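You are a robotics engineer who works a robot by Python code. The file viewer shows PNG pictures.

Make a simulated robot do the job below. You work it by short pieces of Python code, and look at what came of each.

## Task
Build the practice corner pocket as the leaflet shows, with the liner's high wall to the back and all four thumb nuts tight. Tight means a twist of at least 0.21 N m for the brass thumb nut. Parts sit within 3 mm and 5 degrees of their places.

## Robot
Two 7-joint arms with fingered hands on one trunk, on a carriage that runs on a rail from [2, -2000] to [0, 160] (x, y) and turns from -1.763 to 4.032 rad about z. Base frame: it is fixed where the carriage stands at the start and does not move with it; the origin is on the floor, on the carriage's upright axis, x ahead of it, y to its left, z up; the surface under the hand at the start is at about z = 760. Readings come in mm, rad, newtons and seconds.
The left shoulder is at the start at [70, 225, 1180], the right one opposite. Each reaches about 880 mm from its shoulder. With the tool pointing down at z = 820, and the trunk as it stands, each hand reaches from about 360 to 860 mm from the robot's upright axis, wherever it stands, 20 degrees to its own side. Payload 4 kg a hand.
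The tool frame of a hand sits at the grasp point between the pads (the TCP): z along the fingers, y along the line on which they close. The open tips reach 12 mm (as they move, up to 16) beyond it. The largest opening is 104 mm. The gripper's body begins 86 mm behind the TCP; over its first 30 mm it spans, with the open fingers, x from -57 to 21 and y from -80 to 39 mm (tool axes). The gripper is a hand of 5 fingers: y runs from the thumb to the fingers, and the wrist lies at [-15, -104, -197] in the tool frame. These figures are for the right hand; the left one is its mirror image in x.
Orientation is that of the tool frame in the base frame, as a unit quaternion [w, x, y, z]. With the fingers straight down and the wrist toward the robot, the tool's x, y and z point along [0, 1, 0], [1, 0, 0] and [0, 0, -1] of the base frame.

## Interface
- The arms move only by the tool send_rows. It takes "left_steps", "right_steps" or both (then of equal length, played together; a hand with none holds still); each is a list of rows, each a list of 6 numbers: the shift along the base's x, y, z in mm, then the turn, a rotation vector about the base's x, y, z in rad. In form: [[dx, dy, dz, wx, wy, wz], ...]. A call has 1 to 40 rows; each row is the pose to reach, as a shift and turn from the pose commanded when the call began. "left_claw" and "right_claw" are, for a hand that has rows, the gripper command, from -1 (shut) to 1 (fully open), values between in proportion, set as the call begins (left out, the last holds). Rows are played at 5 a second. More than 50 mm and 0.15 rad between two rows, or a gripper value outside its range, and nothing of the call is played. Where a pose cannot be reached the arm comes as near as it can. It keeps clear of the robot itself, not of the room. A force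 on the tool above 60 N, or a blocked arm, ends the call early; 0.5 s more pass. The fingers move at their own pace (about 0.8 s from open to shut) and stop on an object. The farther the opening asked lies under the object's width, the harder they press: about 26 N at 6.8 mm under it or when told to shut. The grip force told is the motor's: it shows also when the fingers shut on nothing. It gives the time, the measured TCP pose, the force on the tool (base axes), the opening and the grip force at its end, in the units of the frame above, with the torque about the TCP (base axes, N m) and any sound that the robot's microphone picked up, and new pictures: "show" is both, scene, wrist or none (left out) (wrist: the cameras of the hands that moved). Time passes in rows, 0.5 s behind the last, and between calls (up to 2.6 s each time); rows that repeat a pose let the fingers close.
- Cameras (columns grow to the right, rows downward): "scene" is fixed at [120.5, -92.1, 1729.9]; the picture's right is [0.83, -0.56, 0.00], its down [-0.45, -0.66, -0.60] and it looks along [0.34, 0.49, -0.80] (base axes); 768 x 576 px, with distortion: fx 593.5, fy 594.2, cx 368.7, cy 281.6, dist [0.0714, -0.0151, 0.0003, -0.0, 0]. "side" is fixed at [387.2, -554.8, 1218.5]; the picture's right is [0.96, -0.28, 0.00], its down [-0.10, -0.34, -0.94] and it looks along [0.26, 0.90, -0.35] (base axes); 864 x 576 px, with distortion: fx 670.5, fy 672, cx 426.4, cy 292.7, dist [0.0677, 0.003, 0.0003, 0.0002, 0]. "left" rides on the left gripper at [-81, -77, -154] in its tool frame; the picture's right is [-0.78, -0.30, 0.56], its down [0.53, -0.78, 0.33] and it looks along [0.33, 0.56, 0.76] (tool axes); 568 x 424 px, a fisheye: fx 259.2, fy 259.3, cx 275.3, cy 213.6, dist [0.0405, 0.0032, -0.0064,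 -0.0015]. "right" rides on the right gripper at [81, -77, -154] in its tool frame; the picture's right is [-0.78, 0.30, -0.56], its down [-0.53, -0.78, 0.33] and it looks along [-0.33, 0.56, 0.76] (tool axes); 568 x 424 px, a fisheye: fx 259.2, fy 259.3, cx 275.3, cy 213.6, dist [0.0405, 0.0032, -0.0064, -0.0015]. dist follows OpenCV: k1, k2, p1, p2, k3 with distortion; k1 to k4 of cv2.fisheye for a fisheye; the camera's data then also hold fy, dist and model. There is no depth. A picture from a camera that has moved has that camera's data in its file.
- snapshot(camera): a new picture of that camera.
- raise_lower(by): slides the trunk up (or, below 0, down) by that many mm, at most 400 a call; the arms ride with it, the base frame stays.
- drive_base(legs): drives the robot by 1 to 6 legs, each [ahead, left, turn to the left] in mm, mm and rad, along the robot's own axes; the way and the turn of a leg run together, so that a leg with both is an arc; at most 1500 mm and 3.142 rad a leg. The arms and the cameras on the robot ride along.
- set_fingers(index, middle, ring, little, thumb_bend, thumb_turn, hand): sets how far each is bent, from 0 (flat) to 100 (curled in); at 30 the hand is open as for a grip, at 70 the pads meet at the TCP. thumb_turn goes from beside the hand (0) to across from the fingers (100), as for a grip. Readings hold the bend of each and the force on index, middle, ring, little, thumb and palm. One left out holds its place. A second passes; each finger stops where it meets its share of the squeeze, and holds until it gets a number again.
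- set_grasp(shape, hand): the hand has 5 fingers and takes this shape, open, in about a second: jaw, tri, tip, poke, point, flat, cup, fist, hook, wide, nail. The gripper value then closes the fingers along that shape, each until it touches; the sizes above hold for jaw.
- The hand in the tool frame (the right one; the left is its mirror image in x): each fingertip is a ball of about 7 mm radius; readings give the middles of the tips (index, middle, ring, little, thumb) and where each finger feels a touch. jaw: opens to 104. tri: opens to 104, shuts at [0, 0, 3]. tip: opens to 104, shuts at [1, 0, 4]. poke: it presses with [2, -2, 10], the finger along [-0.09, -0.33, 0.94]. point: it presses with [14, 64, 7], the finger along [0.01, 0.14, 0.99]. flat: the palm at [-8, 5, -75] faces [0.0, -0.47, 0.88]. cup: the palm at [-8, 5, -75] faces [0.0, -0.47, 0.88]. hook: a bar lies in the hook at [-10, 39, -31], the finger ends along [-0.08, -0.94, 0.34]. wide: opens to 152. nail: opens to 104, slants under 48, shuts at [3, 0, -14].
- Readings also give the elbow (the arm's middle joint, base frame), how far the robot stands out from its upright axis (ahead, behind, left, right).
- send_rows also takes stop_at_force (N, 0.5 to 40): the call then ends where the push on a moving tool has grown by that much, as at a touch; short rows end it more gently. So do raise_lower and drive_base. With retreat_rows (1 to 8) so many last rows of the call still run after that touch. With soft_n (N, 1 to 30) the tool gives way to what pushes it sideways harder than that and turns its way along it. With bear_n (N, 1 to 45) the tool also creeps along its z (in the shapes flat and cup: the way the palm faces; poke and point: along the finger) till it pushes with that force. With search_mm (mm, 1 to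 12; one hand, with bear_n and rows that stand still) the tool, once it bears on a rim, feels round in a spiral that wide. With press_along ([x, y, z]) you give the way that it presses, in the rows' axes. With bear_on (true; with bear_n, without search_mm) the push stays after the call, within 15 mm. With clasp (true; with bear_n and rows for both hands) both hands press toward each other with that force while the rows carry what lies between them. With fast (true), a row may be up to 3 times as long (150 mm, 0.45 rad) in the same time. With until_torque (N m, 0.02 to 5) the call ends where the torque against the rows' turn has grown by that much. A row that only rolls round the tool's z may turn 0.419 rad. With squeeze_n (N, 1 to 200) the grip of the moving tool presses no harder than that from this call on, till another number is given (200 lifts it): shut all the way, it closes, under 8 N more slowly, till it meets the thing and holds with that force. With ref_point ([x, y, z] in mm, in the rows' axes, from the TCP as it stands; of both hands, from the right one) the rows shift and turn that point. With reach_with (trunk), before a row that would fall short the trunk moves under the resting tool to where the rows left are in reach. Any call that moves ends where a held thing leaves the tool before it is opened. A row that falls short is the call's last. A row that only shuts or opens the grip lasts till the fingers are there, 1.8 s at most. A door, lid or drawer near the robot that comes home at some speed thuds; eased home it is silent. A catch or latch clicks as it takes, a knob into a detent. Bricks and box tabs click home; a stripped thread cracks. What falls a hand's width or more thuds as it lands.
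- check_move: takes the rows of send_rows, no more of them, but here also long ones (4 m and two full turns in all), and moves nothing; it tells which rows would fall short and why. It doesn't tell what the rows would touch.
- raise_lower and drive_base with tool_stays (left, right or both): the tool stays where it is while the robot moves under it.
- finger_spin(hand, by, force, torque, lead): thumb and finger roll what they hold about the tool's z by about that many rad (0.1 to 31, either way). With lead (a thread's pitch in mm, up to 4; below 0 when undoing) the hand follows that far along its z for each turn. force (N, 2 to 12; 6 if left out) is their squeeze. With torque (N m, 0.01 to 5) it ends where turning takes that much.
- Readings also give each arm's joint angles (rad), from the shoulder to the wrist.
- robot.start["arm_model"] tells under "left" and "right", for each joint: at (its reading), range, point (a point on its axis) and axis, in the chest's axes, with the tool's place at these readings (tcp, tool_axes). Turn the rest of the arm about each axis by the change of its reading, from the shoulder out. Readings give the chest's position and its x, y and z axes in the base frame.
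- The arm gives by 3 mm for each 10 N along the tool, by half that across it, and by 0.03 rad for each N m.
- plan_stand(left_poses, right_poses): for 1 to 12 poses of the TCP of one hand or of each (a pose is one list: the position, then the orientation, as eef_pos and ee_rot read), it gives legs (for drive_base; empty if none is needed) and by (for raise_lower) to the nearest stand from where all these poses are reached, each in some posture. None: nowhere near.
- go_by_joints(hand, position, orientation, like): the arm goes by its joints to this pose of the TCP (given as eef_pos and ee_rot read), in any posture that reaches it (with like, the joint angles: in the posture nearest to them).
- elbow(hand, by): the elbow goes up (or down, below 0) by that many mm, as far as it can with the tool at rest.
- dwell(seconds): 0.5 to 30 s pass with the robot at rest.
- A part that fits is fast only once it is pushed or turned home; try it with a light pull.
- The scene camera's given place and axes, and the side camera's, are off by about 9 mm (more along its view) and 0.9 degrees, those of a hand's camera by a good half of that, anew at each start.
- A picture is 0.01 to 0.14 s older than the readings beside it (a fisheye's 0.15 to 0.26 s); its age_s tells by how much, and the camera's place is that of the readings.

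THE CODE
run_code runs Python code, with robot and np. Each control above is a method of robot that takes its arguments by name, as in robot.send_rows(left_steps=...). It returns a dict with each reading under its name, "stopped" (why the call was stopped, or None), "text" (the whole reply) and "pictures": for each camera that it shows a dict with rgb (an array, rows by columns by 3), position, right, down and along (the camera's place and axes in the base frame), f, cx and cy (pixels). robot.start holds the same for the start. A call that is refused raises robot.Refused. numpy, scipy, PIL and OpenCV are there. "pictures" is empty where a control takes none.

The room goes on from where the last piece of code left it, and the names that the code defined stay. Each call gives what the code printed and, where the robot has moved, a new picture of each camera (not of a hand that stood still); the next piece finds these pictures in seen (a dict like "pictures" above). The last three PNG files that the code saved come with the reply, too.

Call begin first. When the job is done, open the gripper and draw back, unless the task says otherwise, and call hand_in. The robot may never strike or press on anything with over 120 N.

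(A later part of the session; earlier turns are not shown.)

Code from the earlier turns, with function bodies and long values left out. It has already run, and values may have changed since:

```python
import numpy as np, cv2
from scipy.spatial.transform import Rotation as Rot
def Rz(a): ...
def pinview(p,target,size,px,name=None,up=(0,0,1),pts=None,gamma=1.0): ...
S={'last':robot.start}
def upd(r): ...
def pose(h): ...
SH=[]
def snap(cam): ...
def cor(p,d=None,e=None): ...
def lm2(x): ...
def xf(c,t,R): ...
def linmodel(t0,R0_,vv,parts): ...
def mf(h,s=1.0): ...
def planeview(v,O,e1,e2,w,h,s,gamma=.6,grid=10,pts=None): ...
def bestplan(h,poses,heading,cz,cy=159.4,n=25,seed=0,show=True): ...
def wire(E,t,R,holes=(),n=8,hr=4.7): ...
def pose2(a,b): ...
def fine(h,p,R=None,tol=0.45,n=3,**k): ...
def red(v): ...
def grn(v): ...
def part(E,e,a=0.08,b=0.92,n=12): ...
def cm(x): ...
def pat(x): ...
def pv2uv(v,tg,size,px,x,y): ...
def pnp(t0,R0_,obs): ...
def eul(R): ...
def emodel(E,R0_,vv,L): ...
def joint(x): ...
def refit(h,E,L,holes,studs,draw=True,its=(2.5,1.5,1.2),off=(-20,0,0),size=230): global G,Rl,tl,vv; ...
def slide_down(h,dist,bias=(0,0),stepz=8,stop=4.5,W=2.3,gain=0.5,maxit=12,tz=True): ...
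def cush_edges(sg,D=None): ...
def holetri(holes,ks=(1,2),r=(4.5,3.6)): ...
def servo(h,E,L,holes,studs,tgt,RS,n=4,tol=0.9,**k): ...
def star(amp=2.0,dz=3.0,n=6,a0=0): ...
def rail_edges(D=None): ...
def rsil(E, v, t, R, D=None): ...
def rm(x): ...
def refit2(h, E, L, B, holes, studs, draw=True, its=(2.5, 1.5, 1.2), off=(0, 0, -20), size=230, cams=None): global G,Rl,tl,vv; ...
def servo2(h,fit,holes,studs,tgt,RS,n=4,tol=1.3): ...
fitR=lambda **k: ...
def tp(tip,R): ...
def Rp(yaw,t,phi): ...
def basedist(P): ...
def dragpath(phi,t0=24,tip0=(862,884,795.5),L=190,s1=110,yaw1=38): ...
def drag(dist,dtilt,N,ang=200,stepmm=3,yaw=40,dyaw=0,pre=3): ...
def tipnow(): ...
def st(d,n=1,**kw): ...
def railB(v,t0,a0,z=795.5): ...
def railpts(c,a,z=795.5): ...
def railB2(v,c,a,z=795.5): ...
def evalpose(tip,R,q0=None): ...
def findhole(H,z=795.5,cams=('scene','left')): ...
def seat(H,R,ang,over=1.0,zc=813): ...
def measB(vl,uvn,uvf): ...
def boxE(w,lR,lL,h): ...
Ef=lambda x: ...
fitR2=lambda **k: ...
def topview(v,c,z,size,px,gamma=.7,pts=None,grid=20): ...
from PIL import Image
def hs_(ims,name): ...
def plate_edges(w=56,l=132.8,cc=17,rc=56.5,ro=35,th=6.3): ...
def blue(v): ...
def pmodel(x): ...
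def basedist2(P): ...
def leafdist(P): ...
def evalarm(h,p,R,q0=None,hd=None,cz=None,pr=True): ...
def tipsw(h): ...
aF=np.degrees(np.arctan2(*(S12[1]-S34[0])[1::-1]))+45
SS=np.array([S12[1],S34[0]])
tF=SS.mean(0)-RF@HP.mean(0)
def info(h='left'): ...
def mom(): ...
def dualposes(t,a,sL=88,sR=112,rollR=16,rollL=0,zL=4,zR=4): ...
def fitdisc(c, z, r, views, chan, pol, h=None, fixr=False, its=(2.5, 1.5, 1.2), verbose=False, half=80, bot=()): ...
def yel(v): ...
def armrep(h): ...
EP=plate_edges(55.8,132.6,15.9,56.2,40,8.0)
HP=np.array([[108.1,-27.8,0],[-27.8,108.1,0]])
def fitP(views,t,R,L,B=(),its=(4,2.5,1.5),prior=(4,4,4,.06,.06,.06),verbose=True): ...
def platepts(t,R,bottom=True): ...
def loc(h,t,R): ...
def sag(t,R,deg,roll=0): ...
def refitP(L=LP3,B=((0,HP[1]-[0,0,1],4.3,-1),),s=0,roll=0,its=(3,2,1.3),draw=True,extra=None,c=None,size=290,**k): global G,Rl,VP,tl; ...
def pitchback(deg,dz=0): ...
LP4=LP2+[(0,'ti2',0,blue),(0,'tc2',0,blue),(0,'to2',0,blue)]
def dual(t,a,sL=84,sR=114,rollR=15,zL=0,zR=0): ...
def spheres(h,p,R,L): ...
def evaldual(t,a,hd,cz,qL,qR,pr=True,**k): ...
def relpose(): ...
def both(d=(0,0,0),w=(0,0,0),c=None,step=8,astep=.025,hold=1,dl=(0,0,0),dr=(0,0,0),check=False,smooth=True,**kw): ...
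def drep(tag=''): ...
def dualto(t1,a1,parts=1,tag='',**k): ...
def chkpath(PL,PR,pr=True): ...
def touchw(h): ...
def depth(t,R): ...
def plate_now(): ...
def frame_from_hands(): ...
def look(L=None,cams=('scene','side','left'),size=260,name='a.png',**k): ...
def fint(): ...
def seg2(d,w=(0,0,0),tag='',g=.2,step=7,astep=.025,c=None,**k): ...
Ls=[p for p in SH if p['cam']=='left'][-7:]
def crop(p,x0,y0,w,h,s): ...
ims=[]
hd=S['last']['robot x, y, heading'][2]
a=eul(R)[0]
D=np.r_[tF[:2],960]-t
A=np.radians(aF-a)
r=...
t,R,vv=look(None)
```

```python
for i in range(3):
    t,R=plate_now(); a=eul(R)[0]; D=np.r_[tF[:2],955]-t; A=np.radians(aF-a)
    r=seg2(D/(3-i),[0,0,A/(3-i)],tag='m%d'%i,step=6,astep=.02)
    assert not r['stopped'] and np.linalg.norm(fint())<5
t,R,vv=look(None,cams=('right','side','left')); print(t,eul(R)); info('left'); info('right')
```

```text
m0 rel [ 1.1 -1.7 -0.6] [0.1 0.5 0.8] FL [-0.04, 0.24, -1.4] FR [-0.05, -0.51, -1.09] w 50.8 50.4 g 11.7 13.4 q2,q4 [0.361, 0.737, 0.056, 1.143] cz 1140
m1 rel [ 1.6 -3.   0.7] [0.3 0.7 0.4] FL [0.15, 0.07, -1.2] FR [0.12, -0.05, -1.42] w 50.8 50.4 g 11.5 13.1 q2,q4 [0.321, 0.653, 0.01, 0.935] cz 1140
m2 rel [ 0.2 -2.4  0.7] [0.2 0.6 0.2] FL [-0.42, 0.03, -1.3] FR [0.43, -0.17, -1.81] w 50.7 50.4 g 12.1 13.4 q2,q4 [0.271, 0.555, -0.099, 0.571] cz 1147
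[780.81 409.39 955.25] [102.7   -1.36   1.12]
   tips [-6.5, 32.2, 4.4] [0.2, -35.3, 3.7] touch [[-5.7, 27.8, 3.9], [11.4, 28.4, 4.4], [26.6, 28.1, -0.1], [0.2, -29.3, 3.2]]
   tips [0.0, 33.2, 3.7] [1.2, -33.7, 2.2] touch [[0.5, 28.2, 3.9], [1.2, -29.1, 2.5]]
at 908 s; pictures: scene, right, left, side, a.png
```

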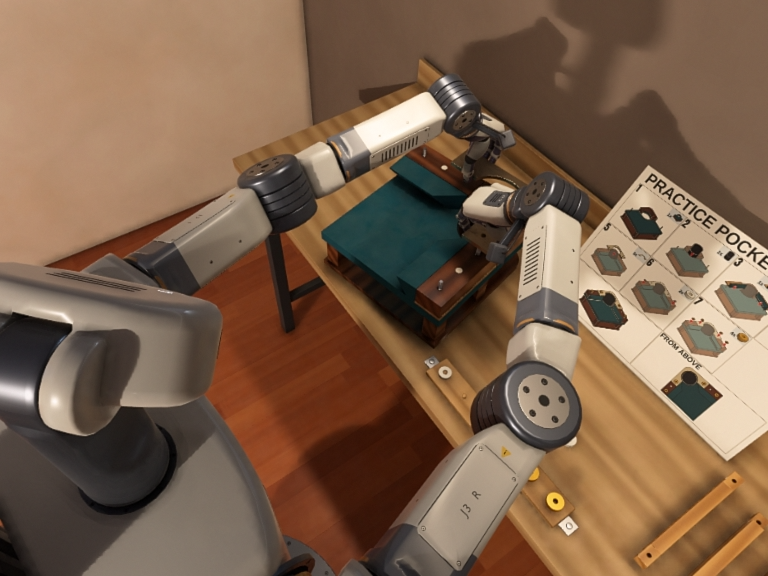

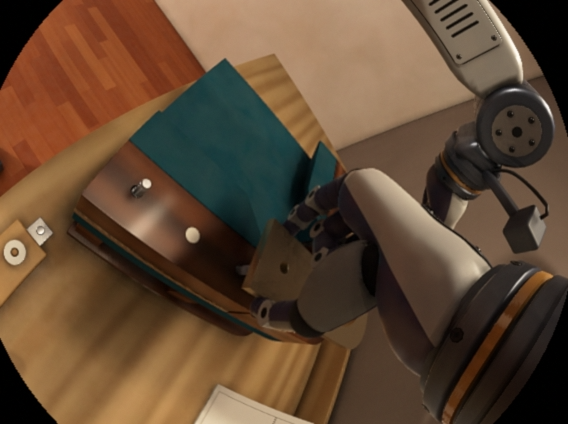

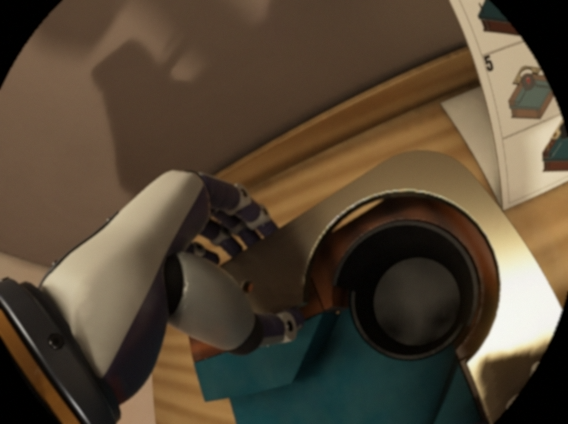

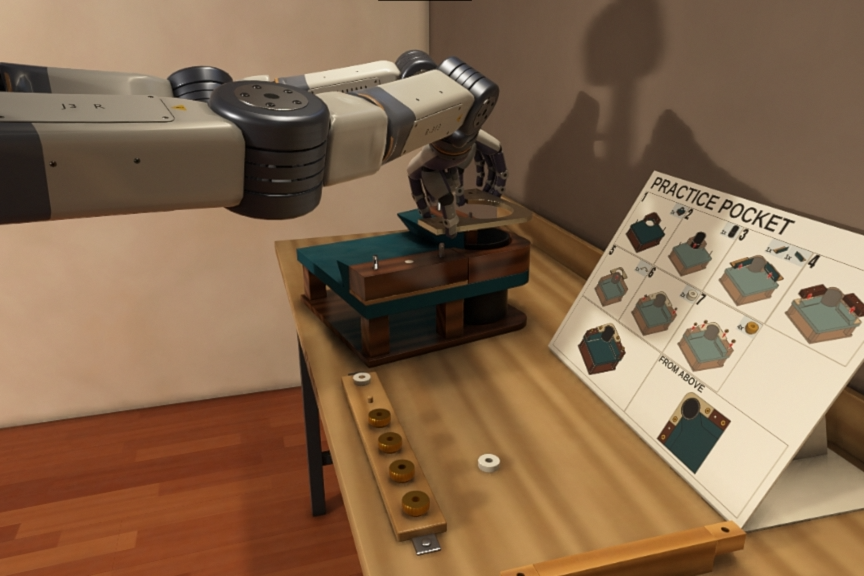

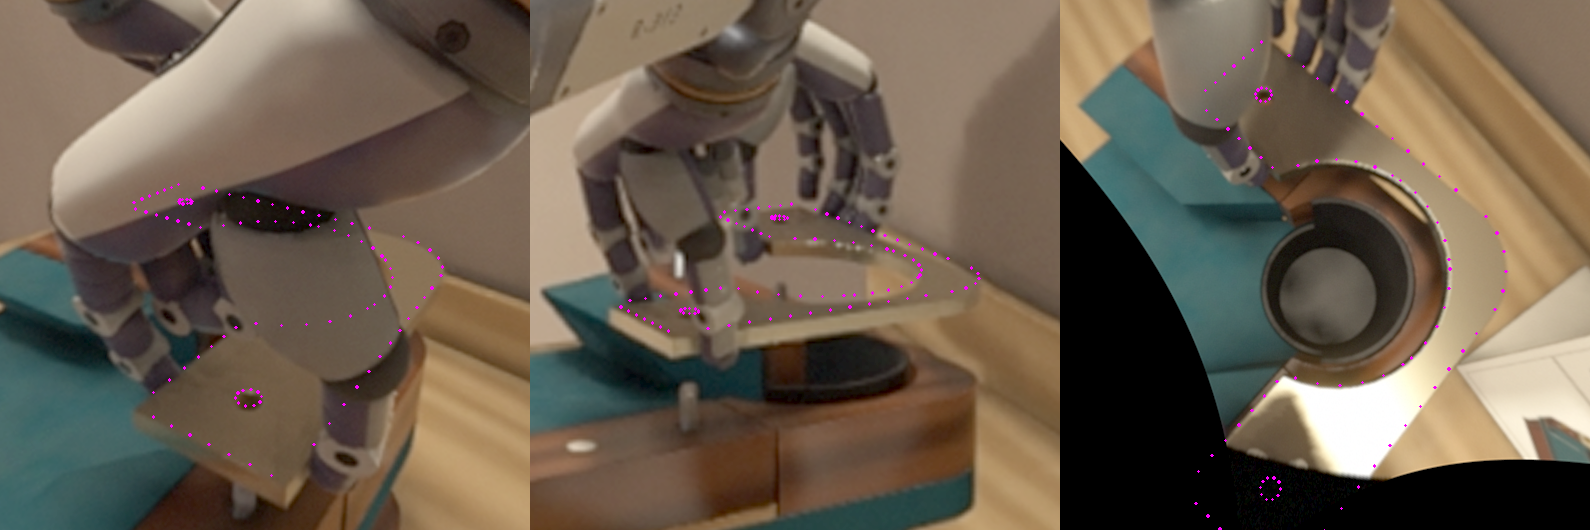

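```python
print(list(EP)); print(LP4[0], [ (l[0],l[1],l[2],l[3].__name__) for l in LP4])
print({k:(v[0][0].round(0).tolist(),v[0][-1].round(0).tolist()) for k,v in EP.items()})
vv=[cor(snap(c)) for c in('scene','side','left','right')]; t,R=plate_now()
def four(vv,c,size,pts,name='a.png',px=700,gamma=.55):
    ims=[np.array(pinview(v,c,size,px,pts=pts,gamma=gamma)) for v in vv]
    Image.fromarray(np.vstack([np.hstack(ims[:2]),np.hstack(ims[2:])])).save(name)
four(vv,t+R@[30,30,-10],240,platepts(t,R))
```

```text
['to2', 'te2', 'ti2', 'to1', 'te1', 'ti1', 'tc1', 'tc2', 'tc3', 'tc4', 'tr', 'bo2', 'be2', 'bi2', 'bo1', 'be1', 'bi1', 'bc1', 'bc2', 'bc3', 'bc4', 'br']
(0, 'ti1', 0, <function blue at 0x7f2b76703560>) [(0, 'ti1', 0, 'blue'), (0, 'te1', 0, 'blue'), (0, 'tc1', 0, 'blue'), (0, 'bo1', 0, 'red'), (1, 'ti2', 1, 'red'), (1, 'te2', 1, 'red'), (1, 'ti1', 1, 'red'), (1, 'te1', 1, 'red'), (1, 'tc2', 1, 'red'), (1, 'tc3', 1, 'red'), (2, 'to1', -1, 'blue'), (2, 'te1', -1, 'blue'), (2, 'ti1', -1, 'blue'), (2, 'tr', -1, 'blue'), (0, 'ti2', 0, 'blue'), (0, 'tc2', 0, 'blue'), (0, 'to2', 0, 'blue')]
{'to2': ([-4.0, -56.0, 0.0], [121.0, -56.0, 0.0]), 'te2': ([133.0, -51.0, 0.0], [133.0, -4.0, 0.0]), 'ti2': ([75.0, 0.0, 0.0], [128.0, 0.0, 0.0]), 'to1': ([-56.0, -4.0, 0.0], [-56.0, 121.0, 0.0]), 'te1': ([-51.0, 133.0, 0.0], [-4.0, 133.0, 0.0]), 'ti1': ([0.0, 75.0, 0.0], [0.0, 128.0, 0.0]), 'tc1': ([-5.0, 68.0, 0.0], [-39.0, 26.0, 0.0]), 'tc2': ([-39.0, 26.0, 0.0], [-24.0, -24.0, 0.0]), 'tc3': ([-24.0, -24.0, 0.0], [26.0, -39.0, 0.0]), 'tc4': ([26.0, -39.0, 0.0], [68.0, -5.0, 0.0]), 'tr': ([-56.0, -19.0, 0.0], [-19.0, -56.0, 0.0]), 'bo2': ([-4.0, -56.0, -8.0], [121.0, -56.0, -8.0]), 'be2': ([133.0, -51.0, -8.0], [133.0, -4.0, -8.0]), 'bi2': ([75.0, 0.0, -8.0], [128.0, 0.0, -8.0]), 'bo1':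 ([-56.0, -4.0, -8.0], [-56.0, 121.0, -8.0]), 'be1': ([-51.0, 133.0, -8.0], [-4.0, 133.0, -8.0]), 'bi1': ([0.0, 75.0, -8.0], [0.0, 128.0, -8.0]), 'bc1': ([-5.0, 68.0, -8.0], [-39.0, 26.0, -8.0]), 'bc2': ([-39.0, 26.0, -8.0], [-24.0, -24.0, -8.0]), 'bc3': ([-24.0, -24.0, -8.0], [26.0, -39.0, -8.0]), 'bc4': ([26.0, -39.0, -8.0], [68.0, -5.0, -8.0]), 'br': ([-56.0, -19.0, -8.0], [-19.0, -56.0, -8.0])}
at 908 s; pictures: a.png
```

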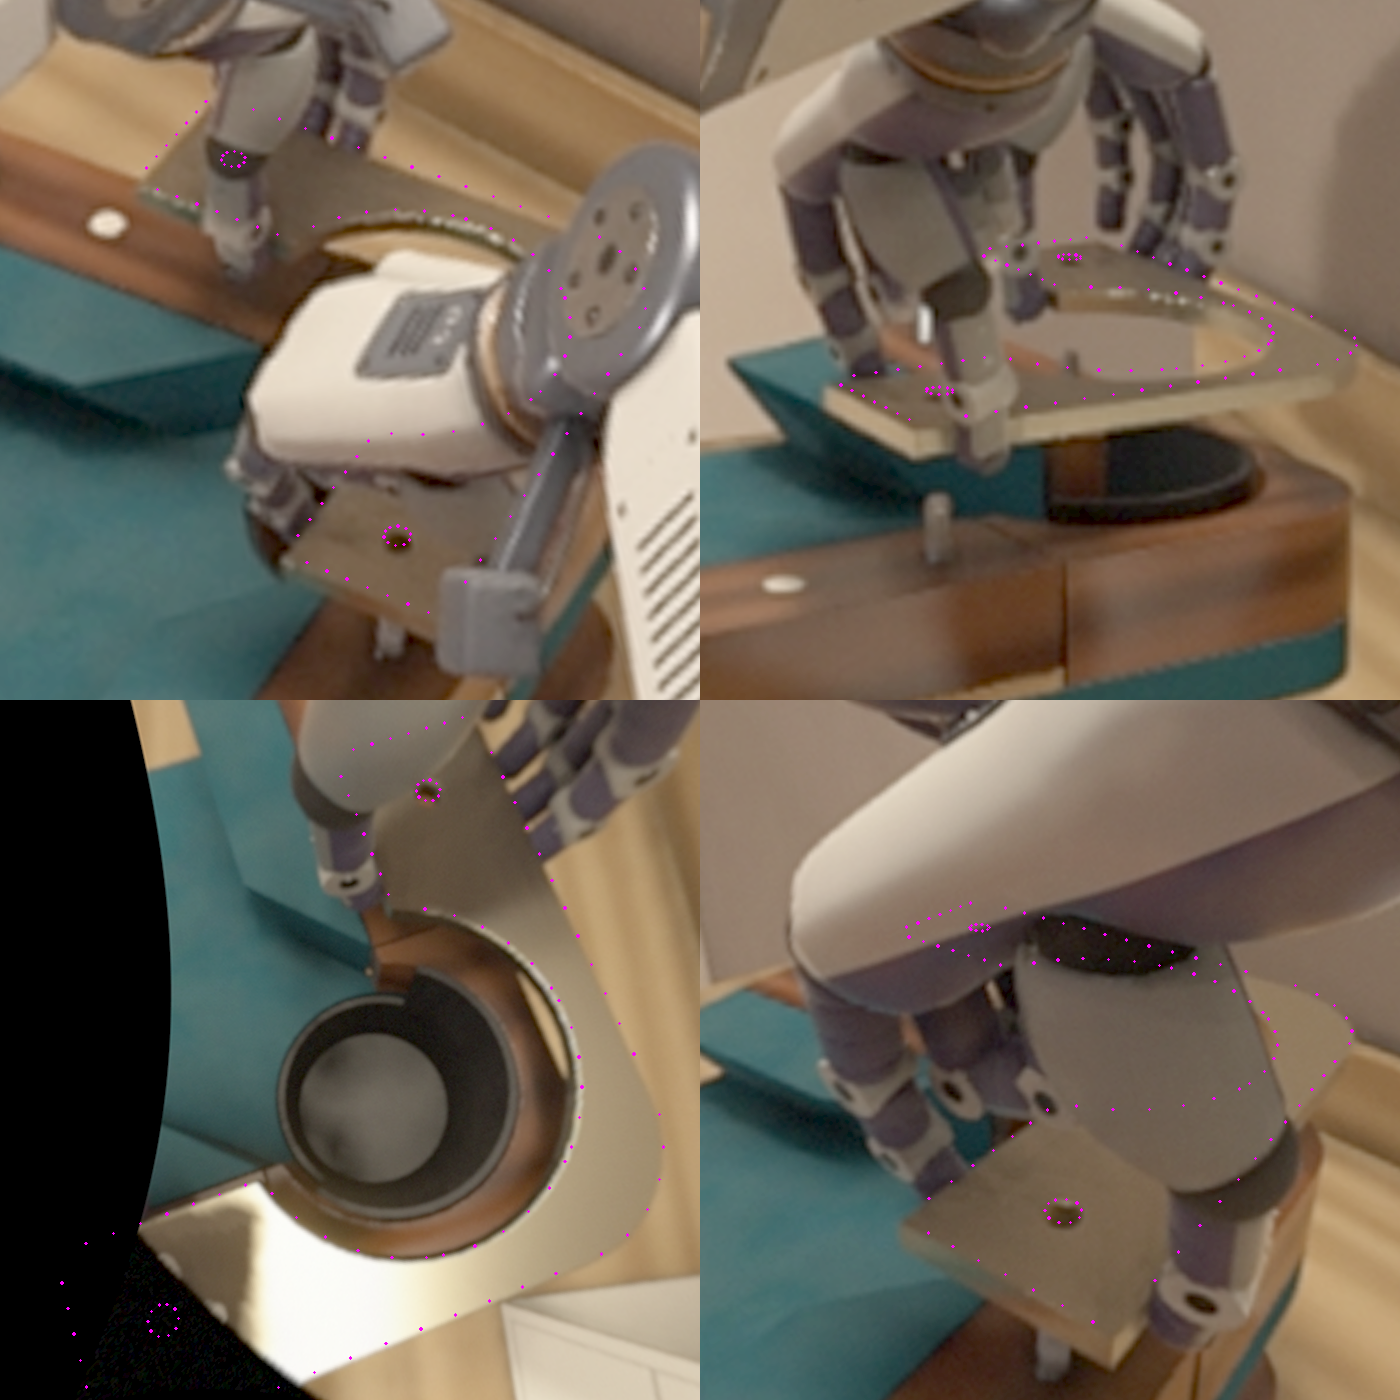

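```python
LP5=[(0,'te2',0,red),(0,'to2',0,red),(0,'be1',0,red),(0,'ti1',0,red),(1,'bo1',-1,grn),(1,'be1',-1,grn),(1,'to1',0,grn),(1,'te1',0,grn),(1,'tr',0,grn),(2,'to1',-1,blue),(2,'ti1',-1,blue),(2,'tc1',-1,blue),(2,'to2',0,red),(2,'tr',0,red),(3,'ti1',0,red),(3,'be1',0,grn)]
BP5=((0,np.array([-27.8,108.1,-1.]),4.3,-1),(3,np.array([-27.8,108.1,-1.]),4.3,-1),(2,np.array([108.1,-27.8,-1.]),4.3,-1))
t1,R1=fitP(vv,t-[0,0,2],R,LP5,BP5,its=(3,2,1.3)); depth(t1,R1)
four(vv,t1+R1@[30,30,-10],240,platepts(t1,R1))
print(HP,SS)
```

```text
plate [781.52 407.84 952.61] eul [101.98  -1.69   1.17] moved [ 0.71 -1.55 -0.64] [ 0.31  0.11 -0.72] med 0.15 [(0, 'te2', 14, -0.4), (0, 'to2', 23, 0.6), (0, 'be1', 9, -0.5), (0, 'ti1', 9, -0.1), (1, 'bo1', 19, -0.2), (1, 'be1', 14, -0.2), (1, 'to1', 22, 0.0), (1, 'te1', 14, -0.0), (1, 'tr', 8, 0.1), (2, 'to1', 7, -0.8), (2, 'ti1', 8, -0.5), (2, 'tc1', 4, 0.6), (2, 'to2', 21, -0.1), (2, 'tr', 12, -0.7), (3, 'ti1', 2, -0.8), (3, 'be1', 13, 0.7)] [(0, [-0.1, 0.1]), (3, [-1.9, -0.0])]
left tips in plate frame [[80.4, -59.4, -3.8], [97.6, -59.9, -3.3], [113.7, -60.5, -0.4], [86.4, 8.2, -5.4]]
right tips in plate frame [[5.8, 113.4, -2.8], [-61.1, 114.5, -2.7]]
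[[108.1 -27.8   0. ]
 [-27.8 108.1   0. ]] [[784.99 521.88 920.  ]
 [681.62 360.42 920.  ]]
at 908 s; pictures: a.png
```

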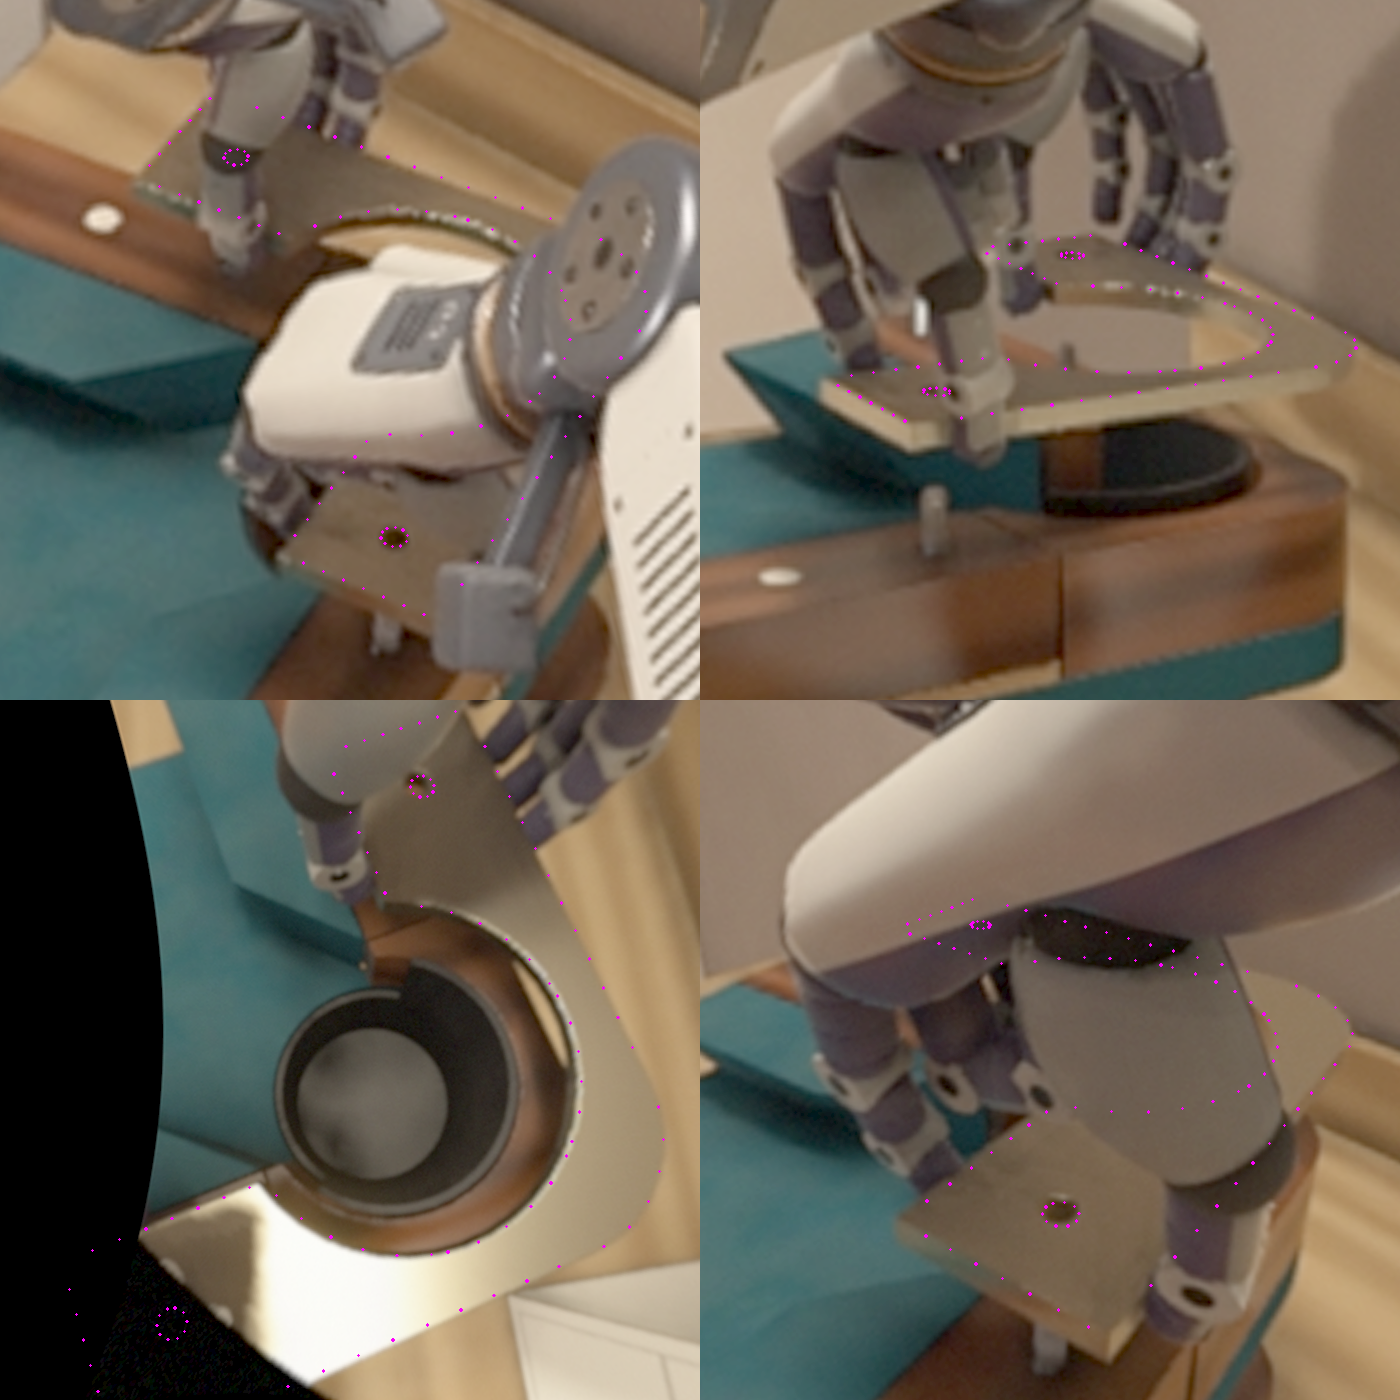

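```python
GL=pose('left'); GR=pose('right'); tG,RG=t1.copy(),R1.copy()
def toplate(tt,RT=None,tag='',**k):
    t,R=plate_now(); RT=Rz(aF) if RT is None else RT
    return seg2(np.array(tt)-t,Rot.from_matrix(RT@R.T).as_rotvec(),tag=tag,**k)
r=toplate([tF[0],tF[1],934],tag='low',step=3,astep=.008)
vv=[cor(snap(c)) for c in('scene','side','left','right')]; t,R=plate_now(); print(t,eul(R))
t1,R1=fitP(vv,t,R,LP5,BP5,its=(3,2,1.3)); depth(t1,R1)
print('holes-studs',(HP@R1.T+t1-SS))
four(vv,t1+R1@[30,30,-10],240,np.vstack([platepts(t1,R1),SS]))
```

```text
low rel [-0.9 -3.2 -1.5] [0.2 0.4 0.4] FL [0.3, 0.39, -1.1] FR [0.04, -0.75, -1.64] w 50.7 50.4 g 11.7 13.2 q2,q4 [0.309, 0.623, -0.108, 0.578] cz 1147
[782.33 410.47 933.47] [102.49   0.42   0.16]
plate [780.29 410.66 934.88] eul [102.92  -0.59   0.02] moved [-2.04  0.19  1.41] [1.02 0.08 0.43] med 0.16 [(0, 'te2', 12, 0.2), (0, 'to2', 22, 0.3), (0, 'be1', 13, -0.3), (0, 'ti1', 12, -0.4), (1, 'bo1', 21, -0.2), (1, 'be1', 14, -0.3), (1, 'to1', 23, 0.0), (1, 'te1', 14, -0.0), (1, 'tr', 10, 0.0), (2, 'to1', 15, -0.6), (2, 'ti1', 0, None), (2, 'tc1', 10, 0.0), (2, 'to2', 20, -0.2), (2, 'tr', 6, -1.1), (3, 'ti1', 11, -0.6), (3, 'be1', 13, 1.0)] [(0, [0.2, 0.3]), (2, [0.4, -0.7])]
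left tips in plate frame [[79.6, -62.4, -6.7], [96.8, -63.1, -6.3], [112.9, -63.8, -3.5], [86.2, 5.1, -8.6]]
right tips in plate frame [[5.5, 111.8, -3.8], [-61.4, 113.7, -2.9]]
holes-studs [[-1.77  0.35 15.98]
 [-0.48 -1.02 14.63]]
at 910 s; pictures: scene, right, left, side, a.png
```

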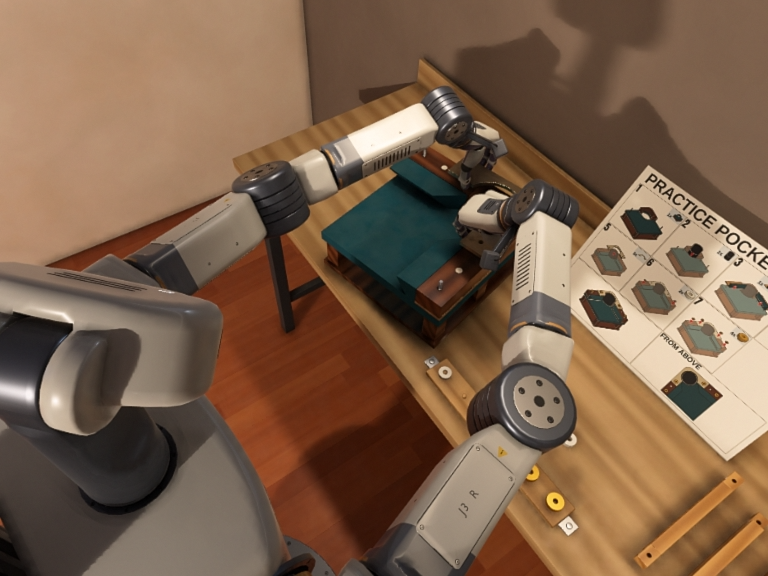

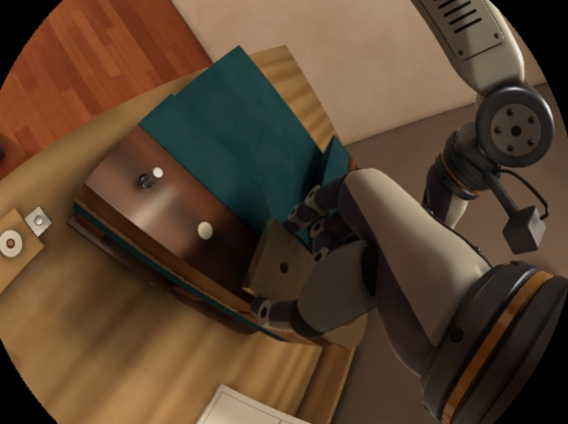

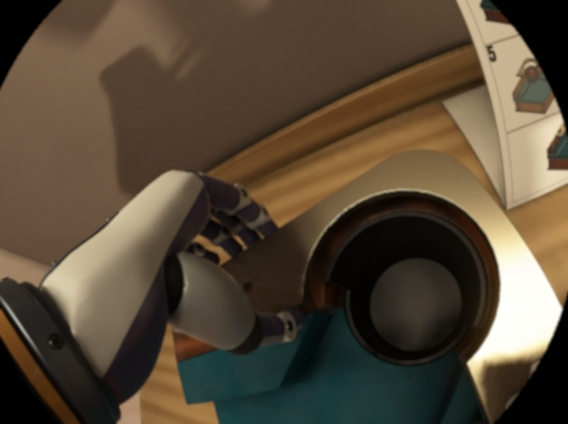

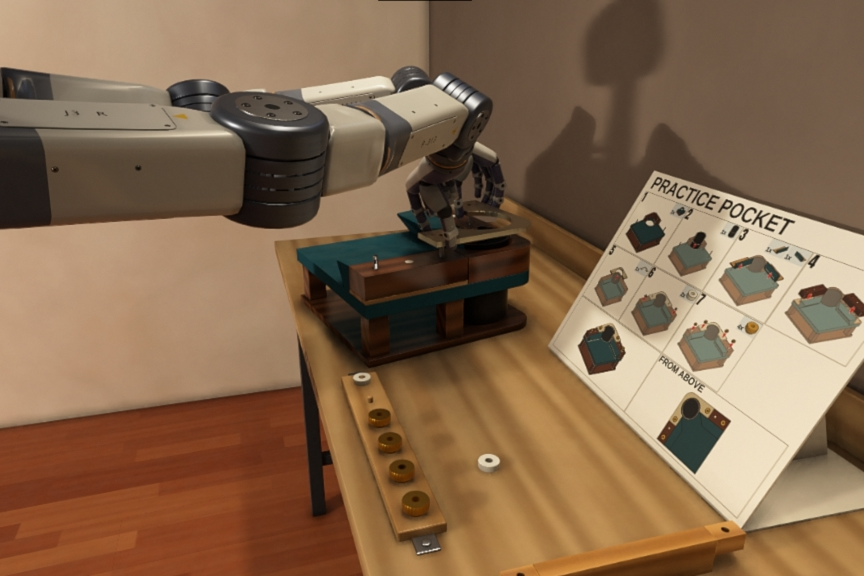

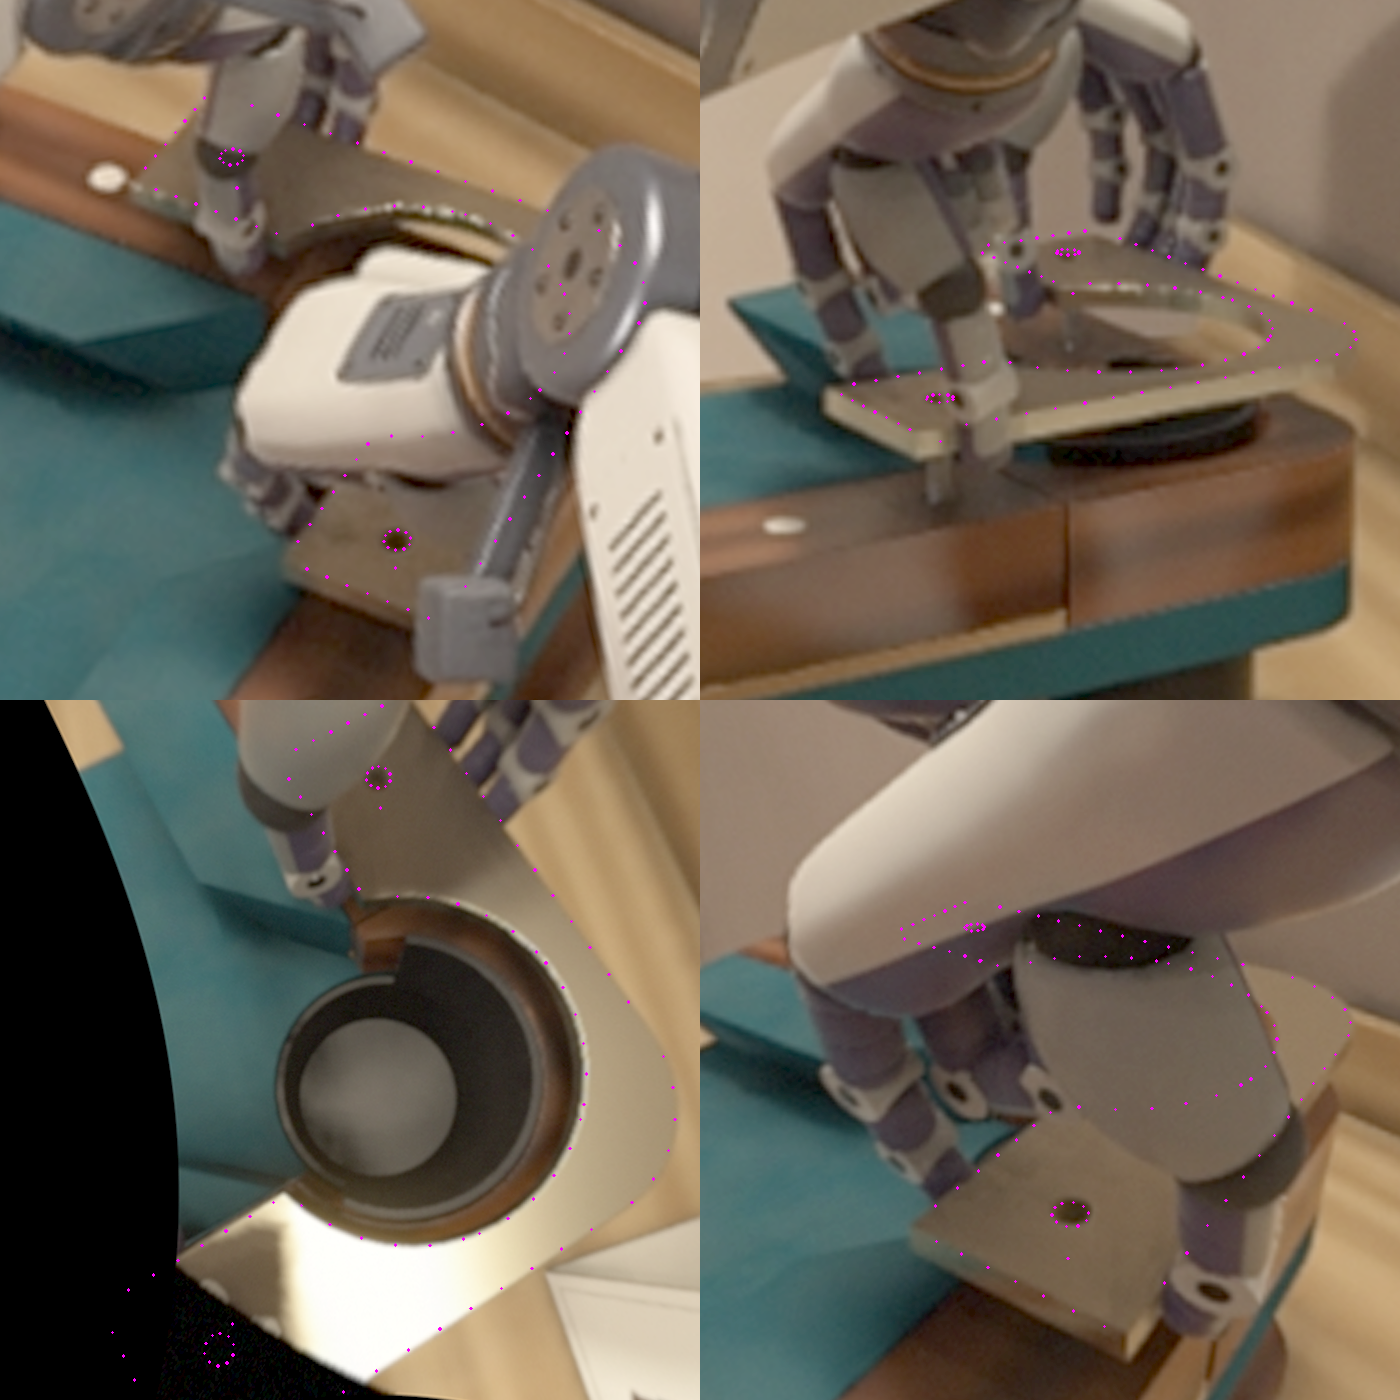

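```python
LP6=[l for l in LP5 if l[0]<2]+[(0,'ti2',0,blue),(0,'bi2',-1,grn),(1,'to2',0,red)]
t2,R2=fitP(vv,t1,R1,LP6,BP5[:1],its=(2,1.3)); print('holes-studs',(HP@R2.T+t2-SS))
def studpts(Sx): return np.array([[Sx[0],Sx[1],z] for z in(901,906,911,916,920)])
pts=np.vstack([platepts(t2,R2),studpts(SS[0]),studpts(SS[1])])
ims=[np.array(pinview(vv[k],np.r_[Sx[:2],922],70,450,pts=pts,gamma=.5)) for Sx in SS for k in(0,1,2 if Sx[1]>400 else 3)]
Image.fromarray(np.vstack([np.hstack(ims[:3]),np.hstack(ims[3:])])).save('a.png')
```

```text
plate [780.51 411.49 933.87] eul [102.82  -0.02   0.09] moved [ 0.22  0.83 -1.  ] [-0.57 -0.06 -0.1 ] med 0.09 [(0, 'te2', 11, -0.0), (0, 'to2', 23, -0.0), (0, 'be1', 13, -0.2), (0, 'ti1', 12, -0.1), (1, 'bo1', 21, -0.2), (1, 'be1', 14, -0.1), (1, 'to1', 23, 0.0), (1, 'te1', 14, 0.2), (1, 'tr', 10, -0.2), (0, 'ti2', 10, 0.1), (0, 'bi2', 8, -0.3), (1, 'to2', 23, -0.1)] [(0, [-0.2, 0.1])]
holes-studs [[-1.35  1.19 13.88]
 [-0.35 -0.01 14.03]]
at 910 s; pictures: a.png
```

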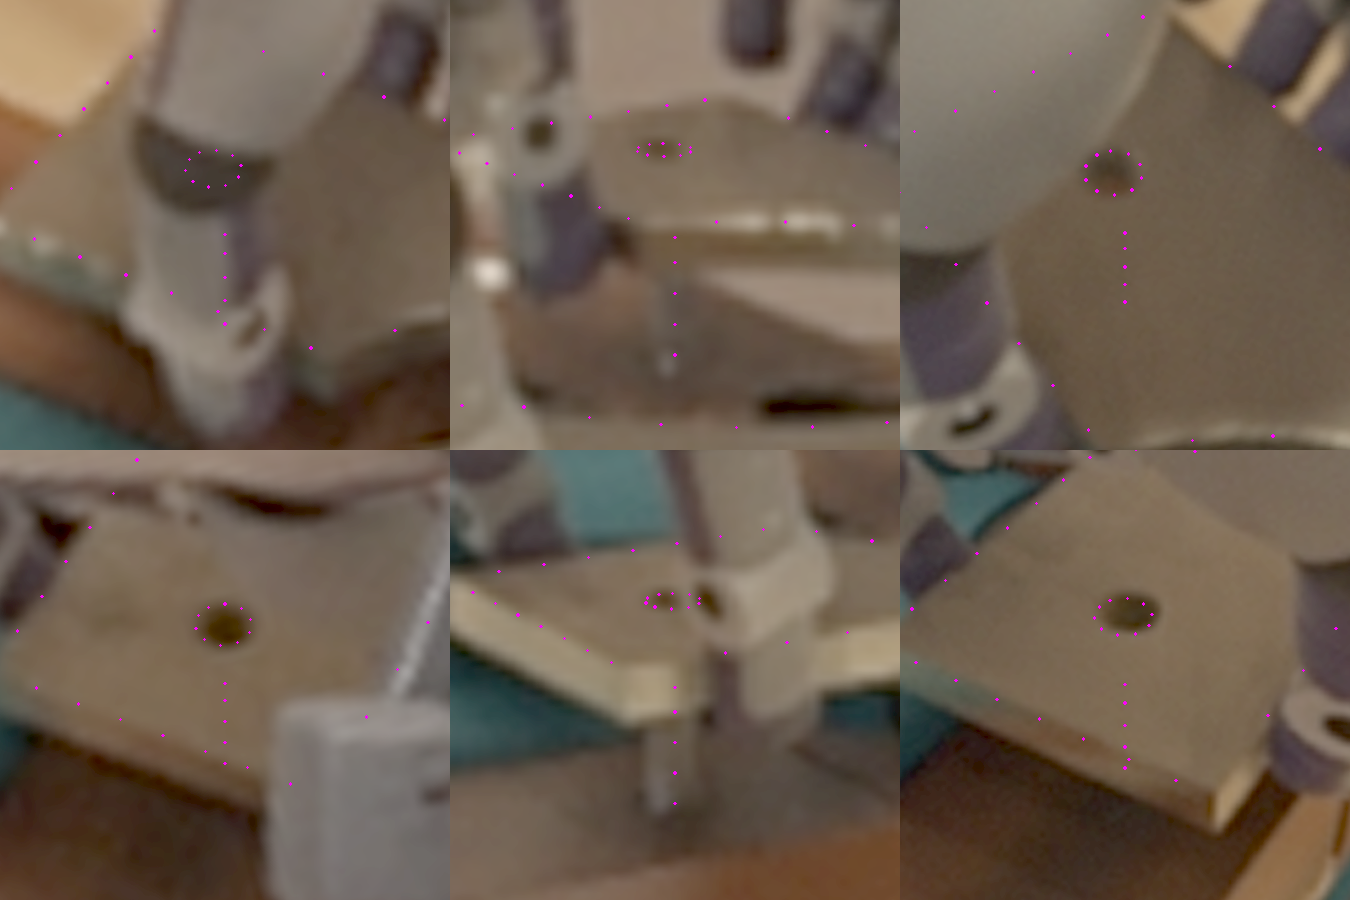

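```python
GL=pose('left'); GR=pose('right'); tG,RG=t2.copy(),R2.copy()
r=toplate([tF[0],tF[1]+.2,930.5],tag='al',step=1.5,astep=.004)
def meas(draw=True):
    vv=[cor(snap(c)) for c in('scene','side','left','right')]; t,R=plate_now()
    t2,R2=fitP(vv,t,R,LP6,BP5[:1],its=(2.5,2,1.3)); print('holes-studs',(HP@R2.T+t2-SS).round(1).tolist())
    if draw:
        pts=np.vstack([platepts(t2,R2),studpts(SS[0]),studpts(SS[1])])
        ims=[np.array(pinview(vv[k],np.r_[Sx[:2],915],70,450,pts=pts,gamma=.5)) for Sx in SS for k in(0,1,2 if Sx[1]>400 else 3)]
        Image.fromarray(np.vstack([np.hstack(ims[:3]),np.hstack(ims[3:])])).save('a.png')
    return t2,R2,vv
t2,R2,vv=meas()
```

```text
al rel [ 1.7 -2.7 -0.3] [0.3 0.3 0.5] FL [0.04, 0.42, -0.98] FR [0.17, -0.47, -1.59] w 50.7 50.4 g 11.7 13.5 q2,q4 [0.3, 0.602, -0.101, 0.579] cz 1143
plate [781.68 410.73 930.16] eul [102.52  -0.09   0.02] moved [ 0.16 -0.05  0.05] [-0.17  0.23  0.36] med 0.07 [(0, 'te2', 11, 0.0), (0, 'to2', 20, -0.1), (0, 'be1', 10, -0.2), (0, 'ti1', 11, -0.2), (1, 'bo1', 21, -0.1), (1, 'be1', 14, -0.0), (1, 'to1', 23, 0.0), (1, 'te1', 14, 0.0), (1, 'tr', 7, -0.4), (0, 'ti2', 10, -0.8), (0, 'bi2', 8, -0.1), (1, 'to2', 24, -0.1)] [(0, [0.0, 0.1])]
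holes-studs [[0.4, 0.4, 10.3], [0.6, -0.3, 10.2]]
at 911 s; pictures: scene, right, left, side, a.png
```

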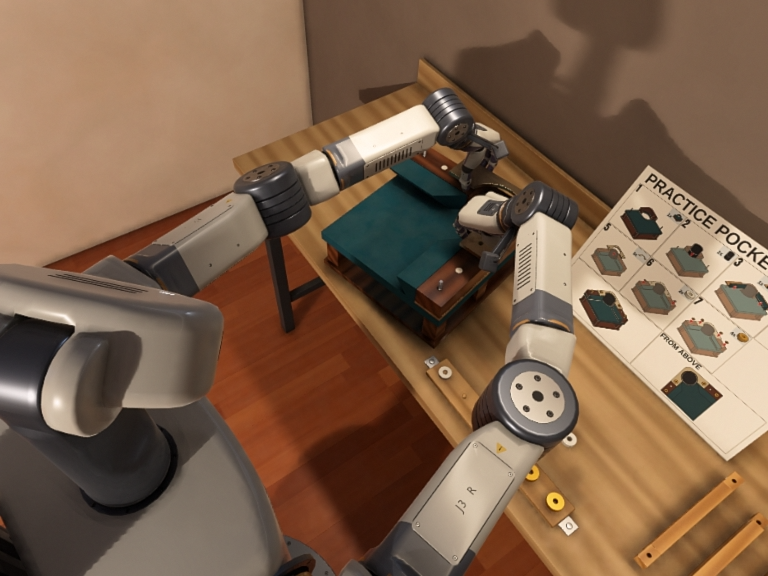

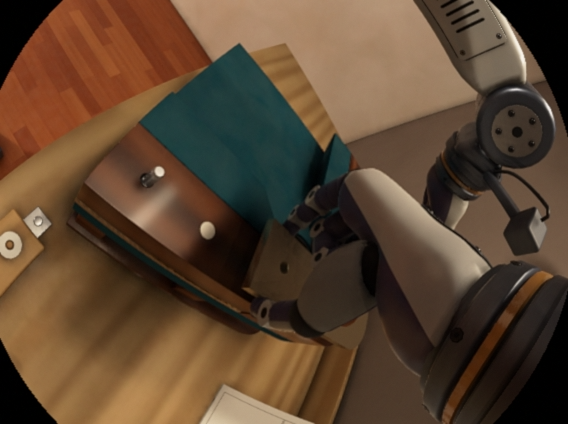

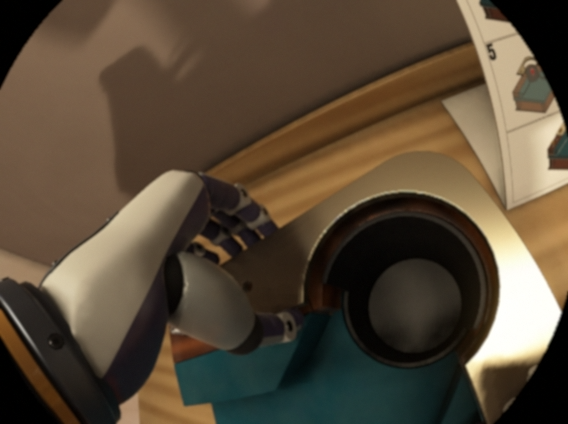

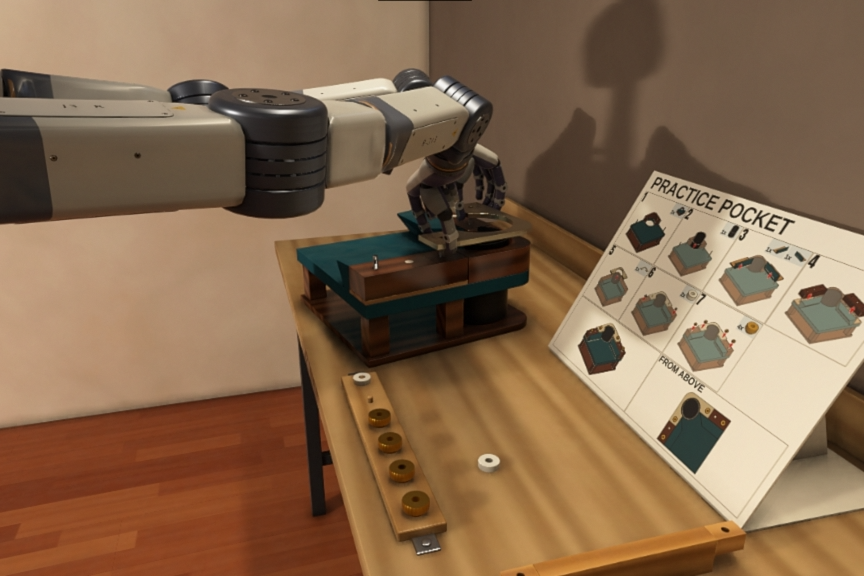

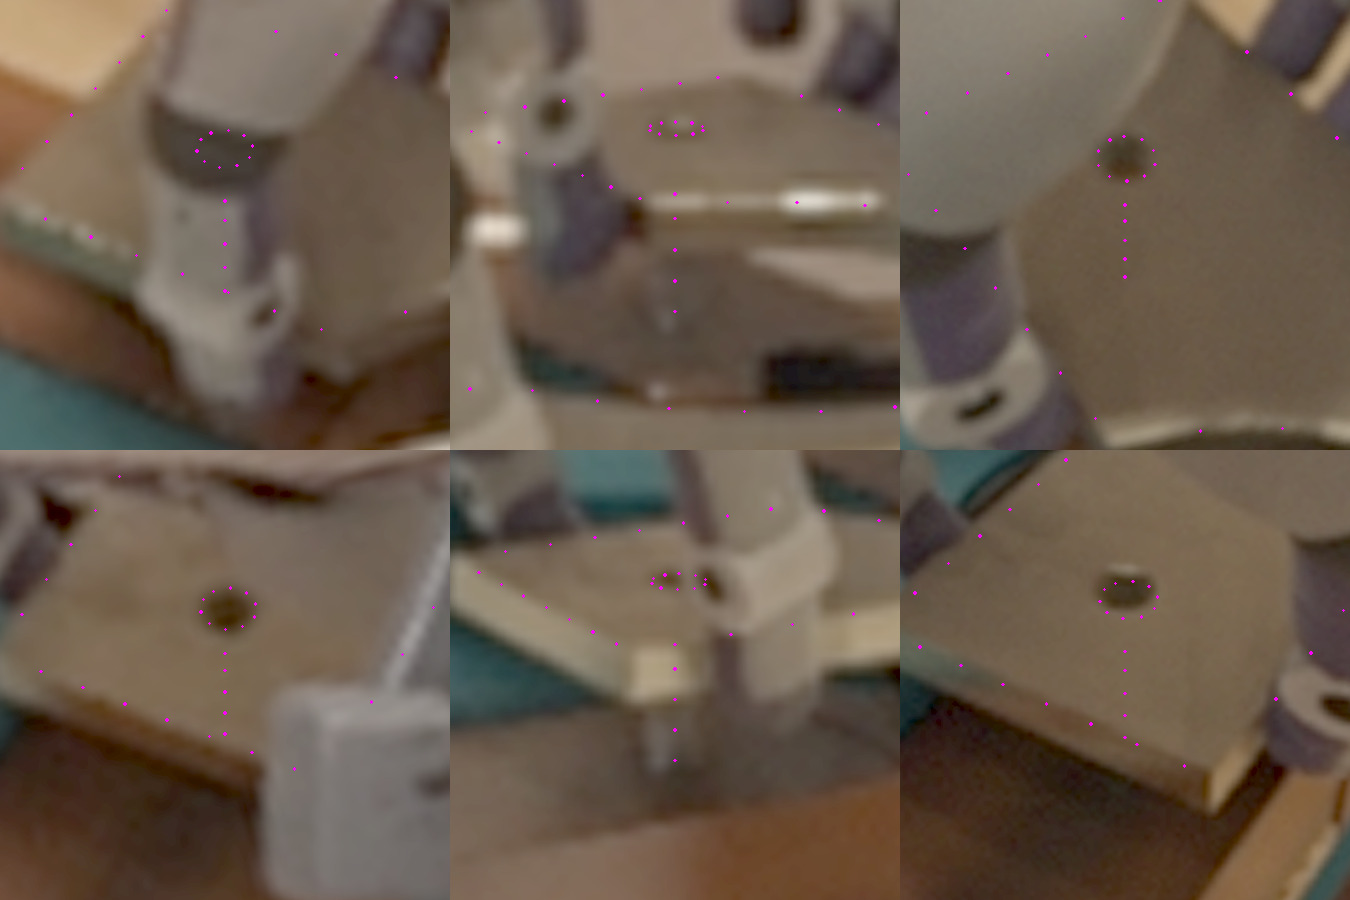

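```python
GL=pose('left'); GR=pose('right'); tG,RG=t2.copy(),R2.copy()
r=both([-.6,0,-8],step=1,hold=2,smooth=False,stop_at_force=2.2); drep('dn')
t2,R2,vv=meas()
```

```text
dn rel [ 1.3 -3.8  1.2] [0.1 0.4 0.9] FL [0.05, 0.43, -1.24] FR [-0.35, -0.31, -1.07] w 50.7 50.2 g 12.2 12.9 q2,q4 [0.302, 0.604, -0.098, 0.583] cz 1143
plate [781.62 410.97 922.54] eul [102.85  -0.03   0.23] moved [ 0.78  0.42 -1.01] [-0.53  0.39  0.27] med 0.08 [(0, 'te2', 11, 0.0), (0, 'to2', 21, -0.1), (0, 'be1', 5, -0.2), (0, 'ti1', 10, -0.2), (1, 'bo1', 21, -0.2), (1, 'be1', 14, -0.1), (1, 'to1', 23, 0.1), (1, 'te1', 9, 0.2), (1, 'tr', 8, -0.1), (0, 'ti2', 11, -0.8), (0, 'bi2', 3, -0.6), (1, 'to2', 23, -0.2)] [(0, [0.0, 0.4])]
holes-studs [[-0.3, 0.7, 2.5], [0.8, -0.6, 3.0]]
at 914 s; pictures: scene, right, left, side, a.png
```

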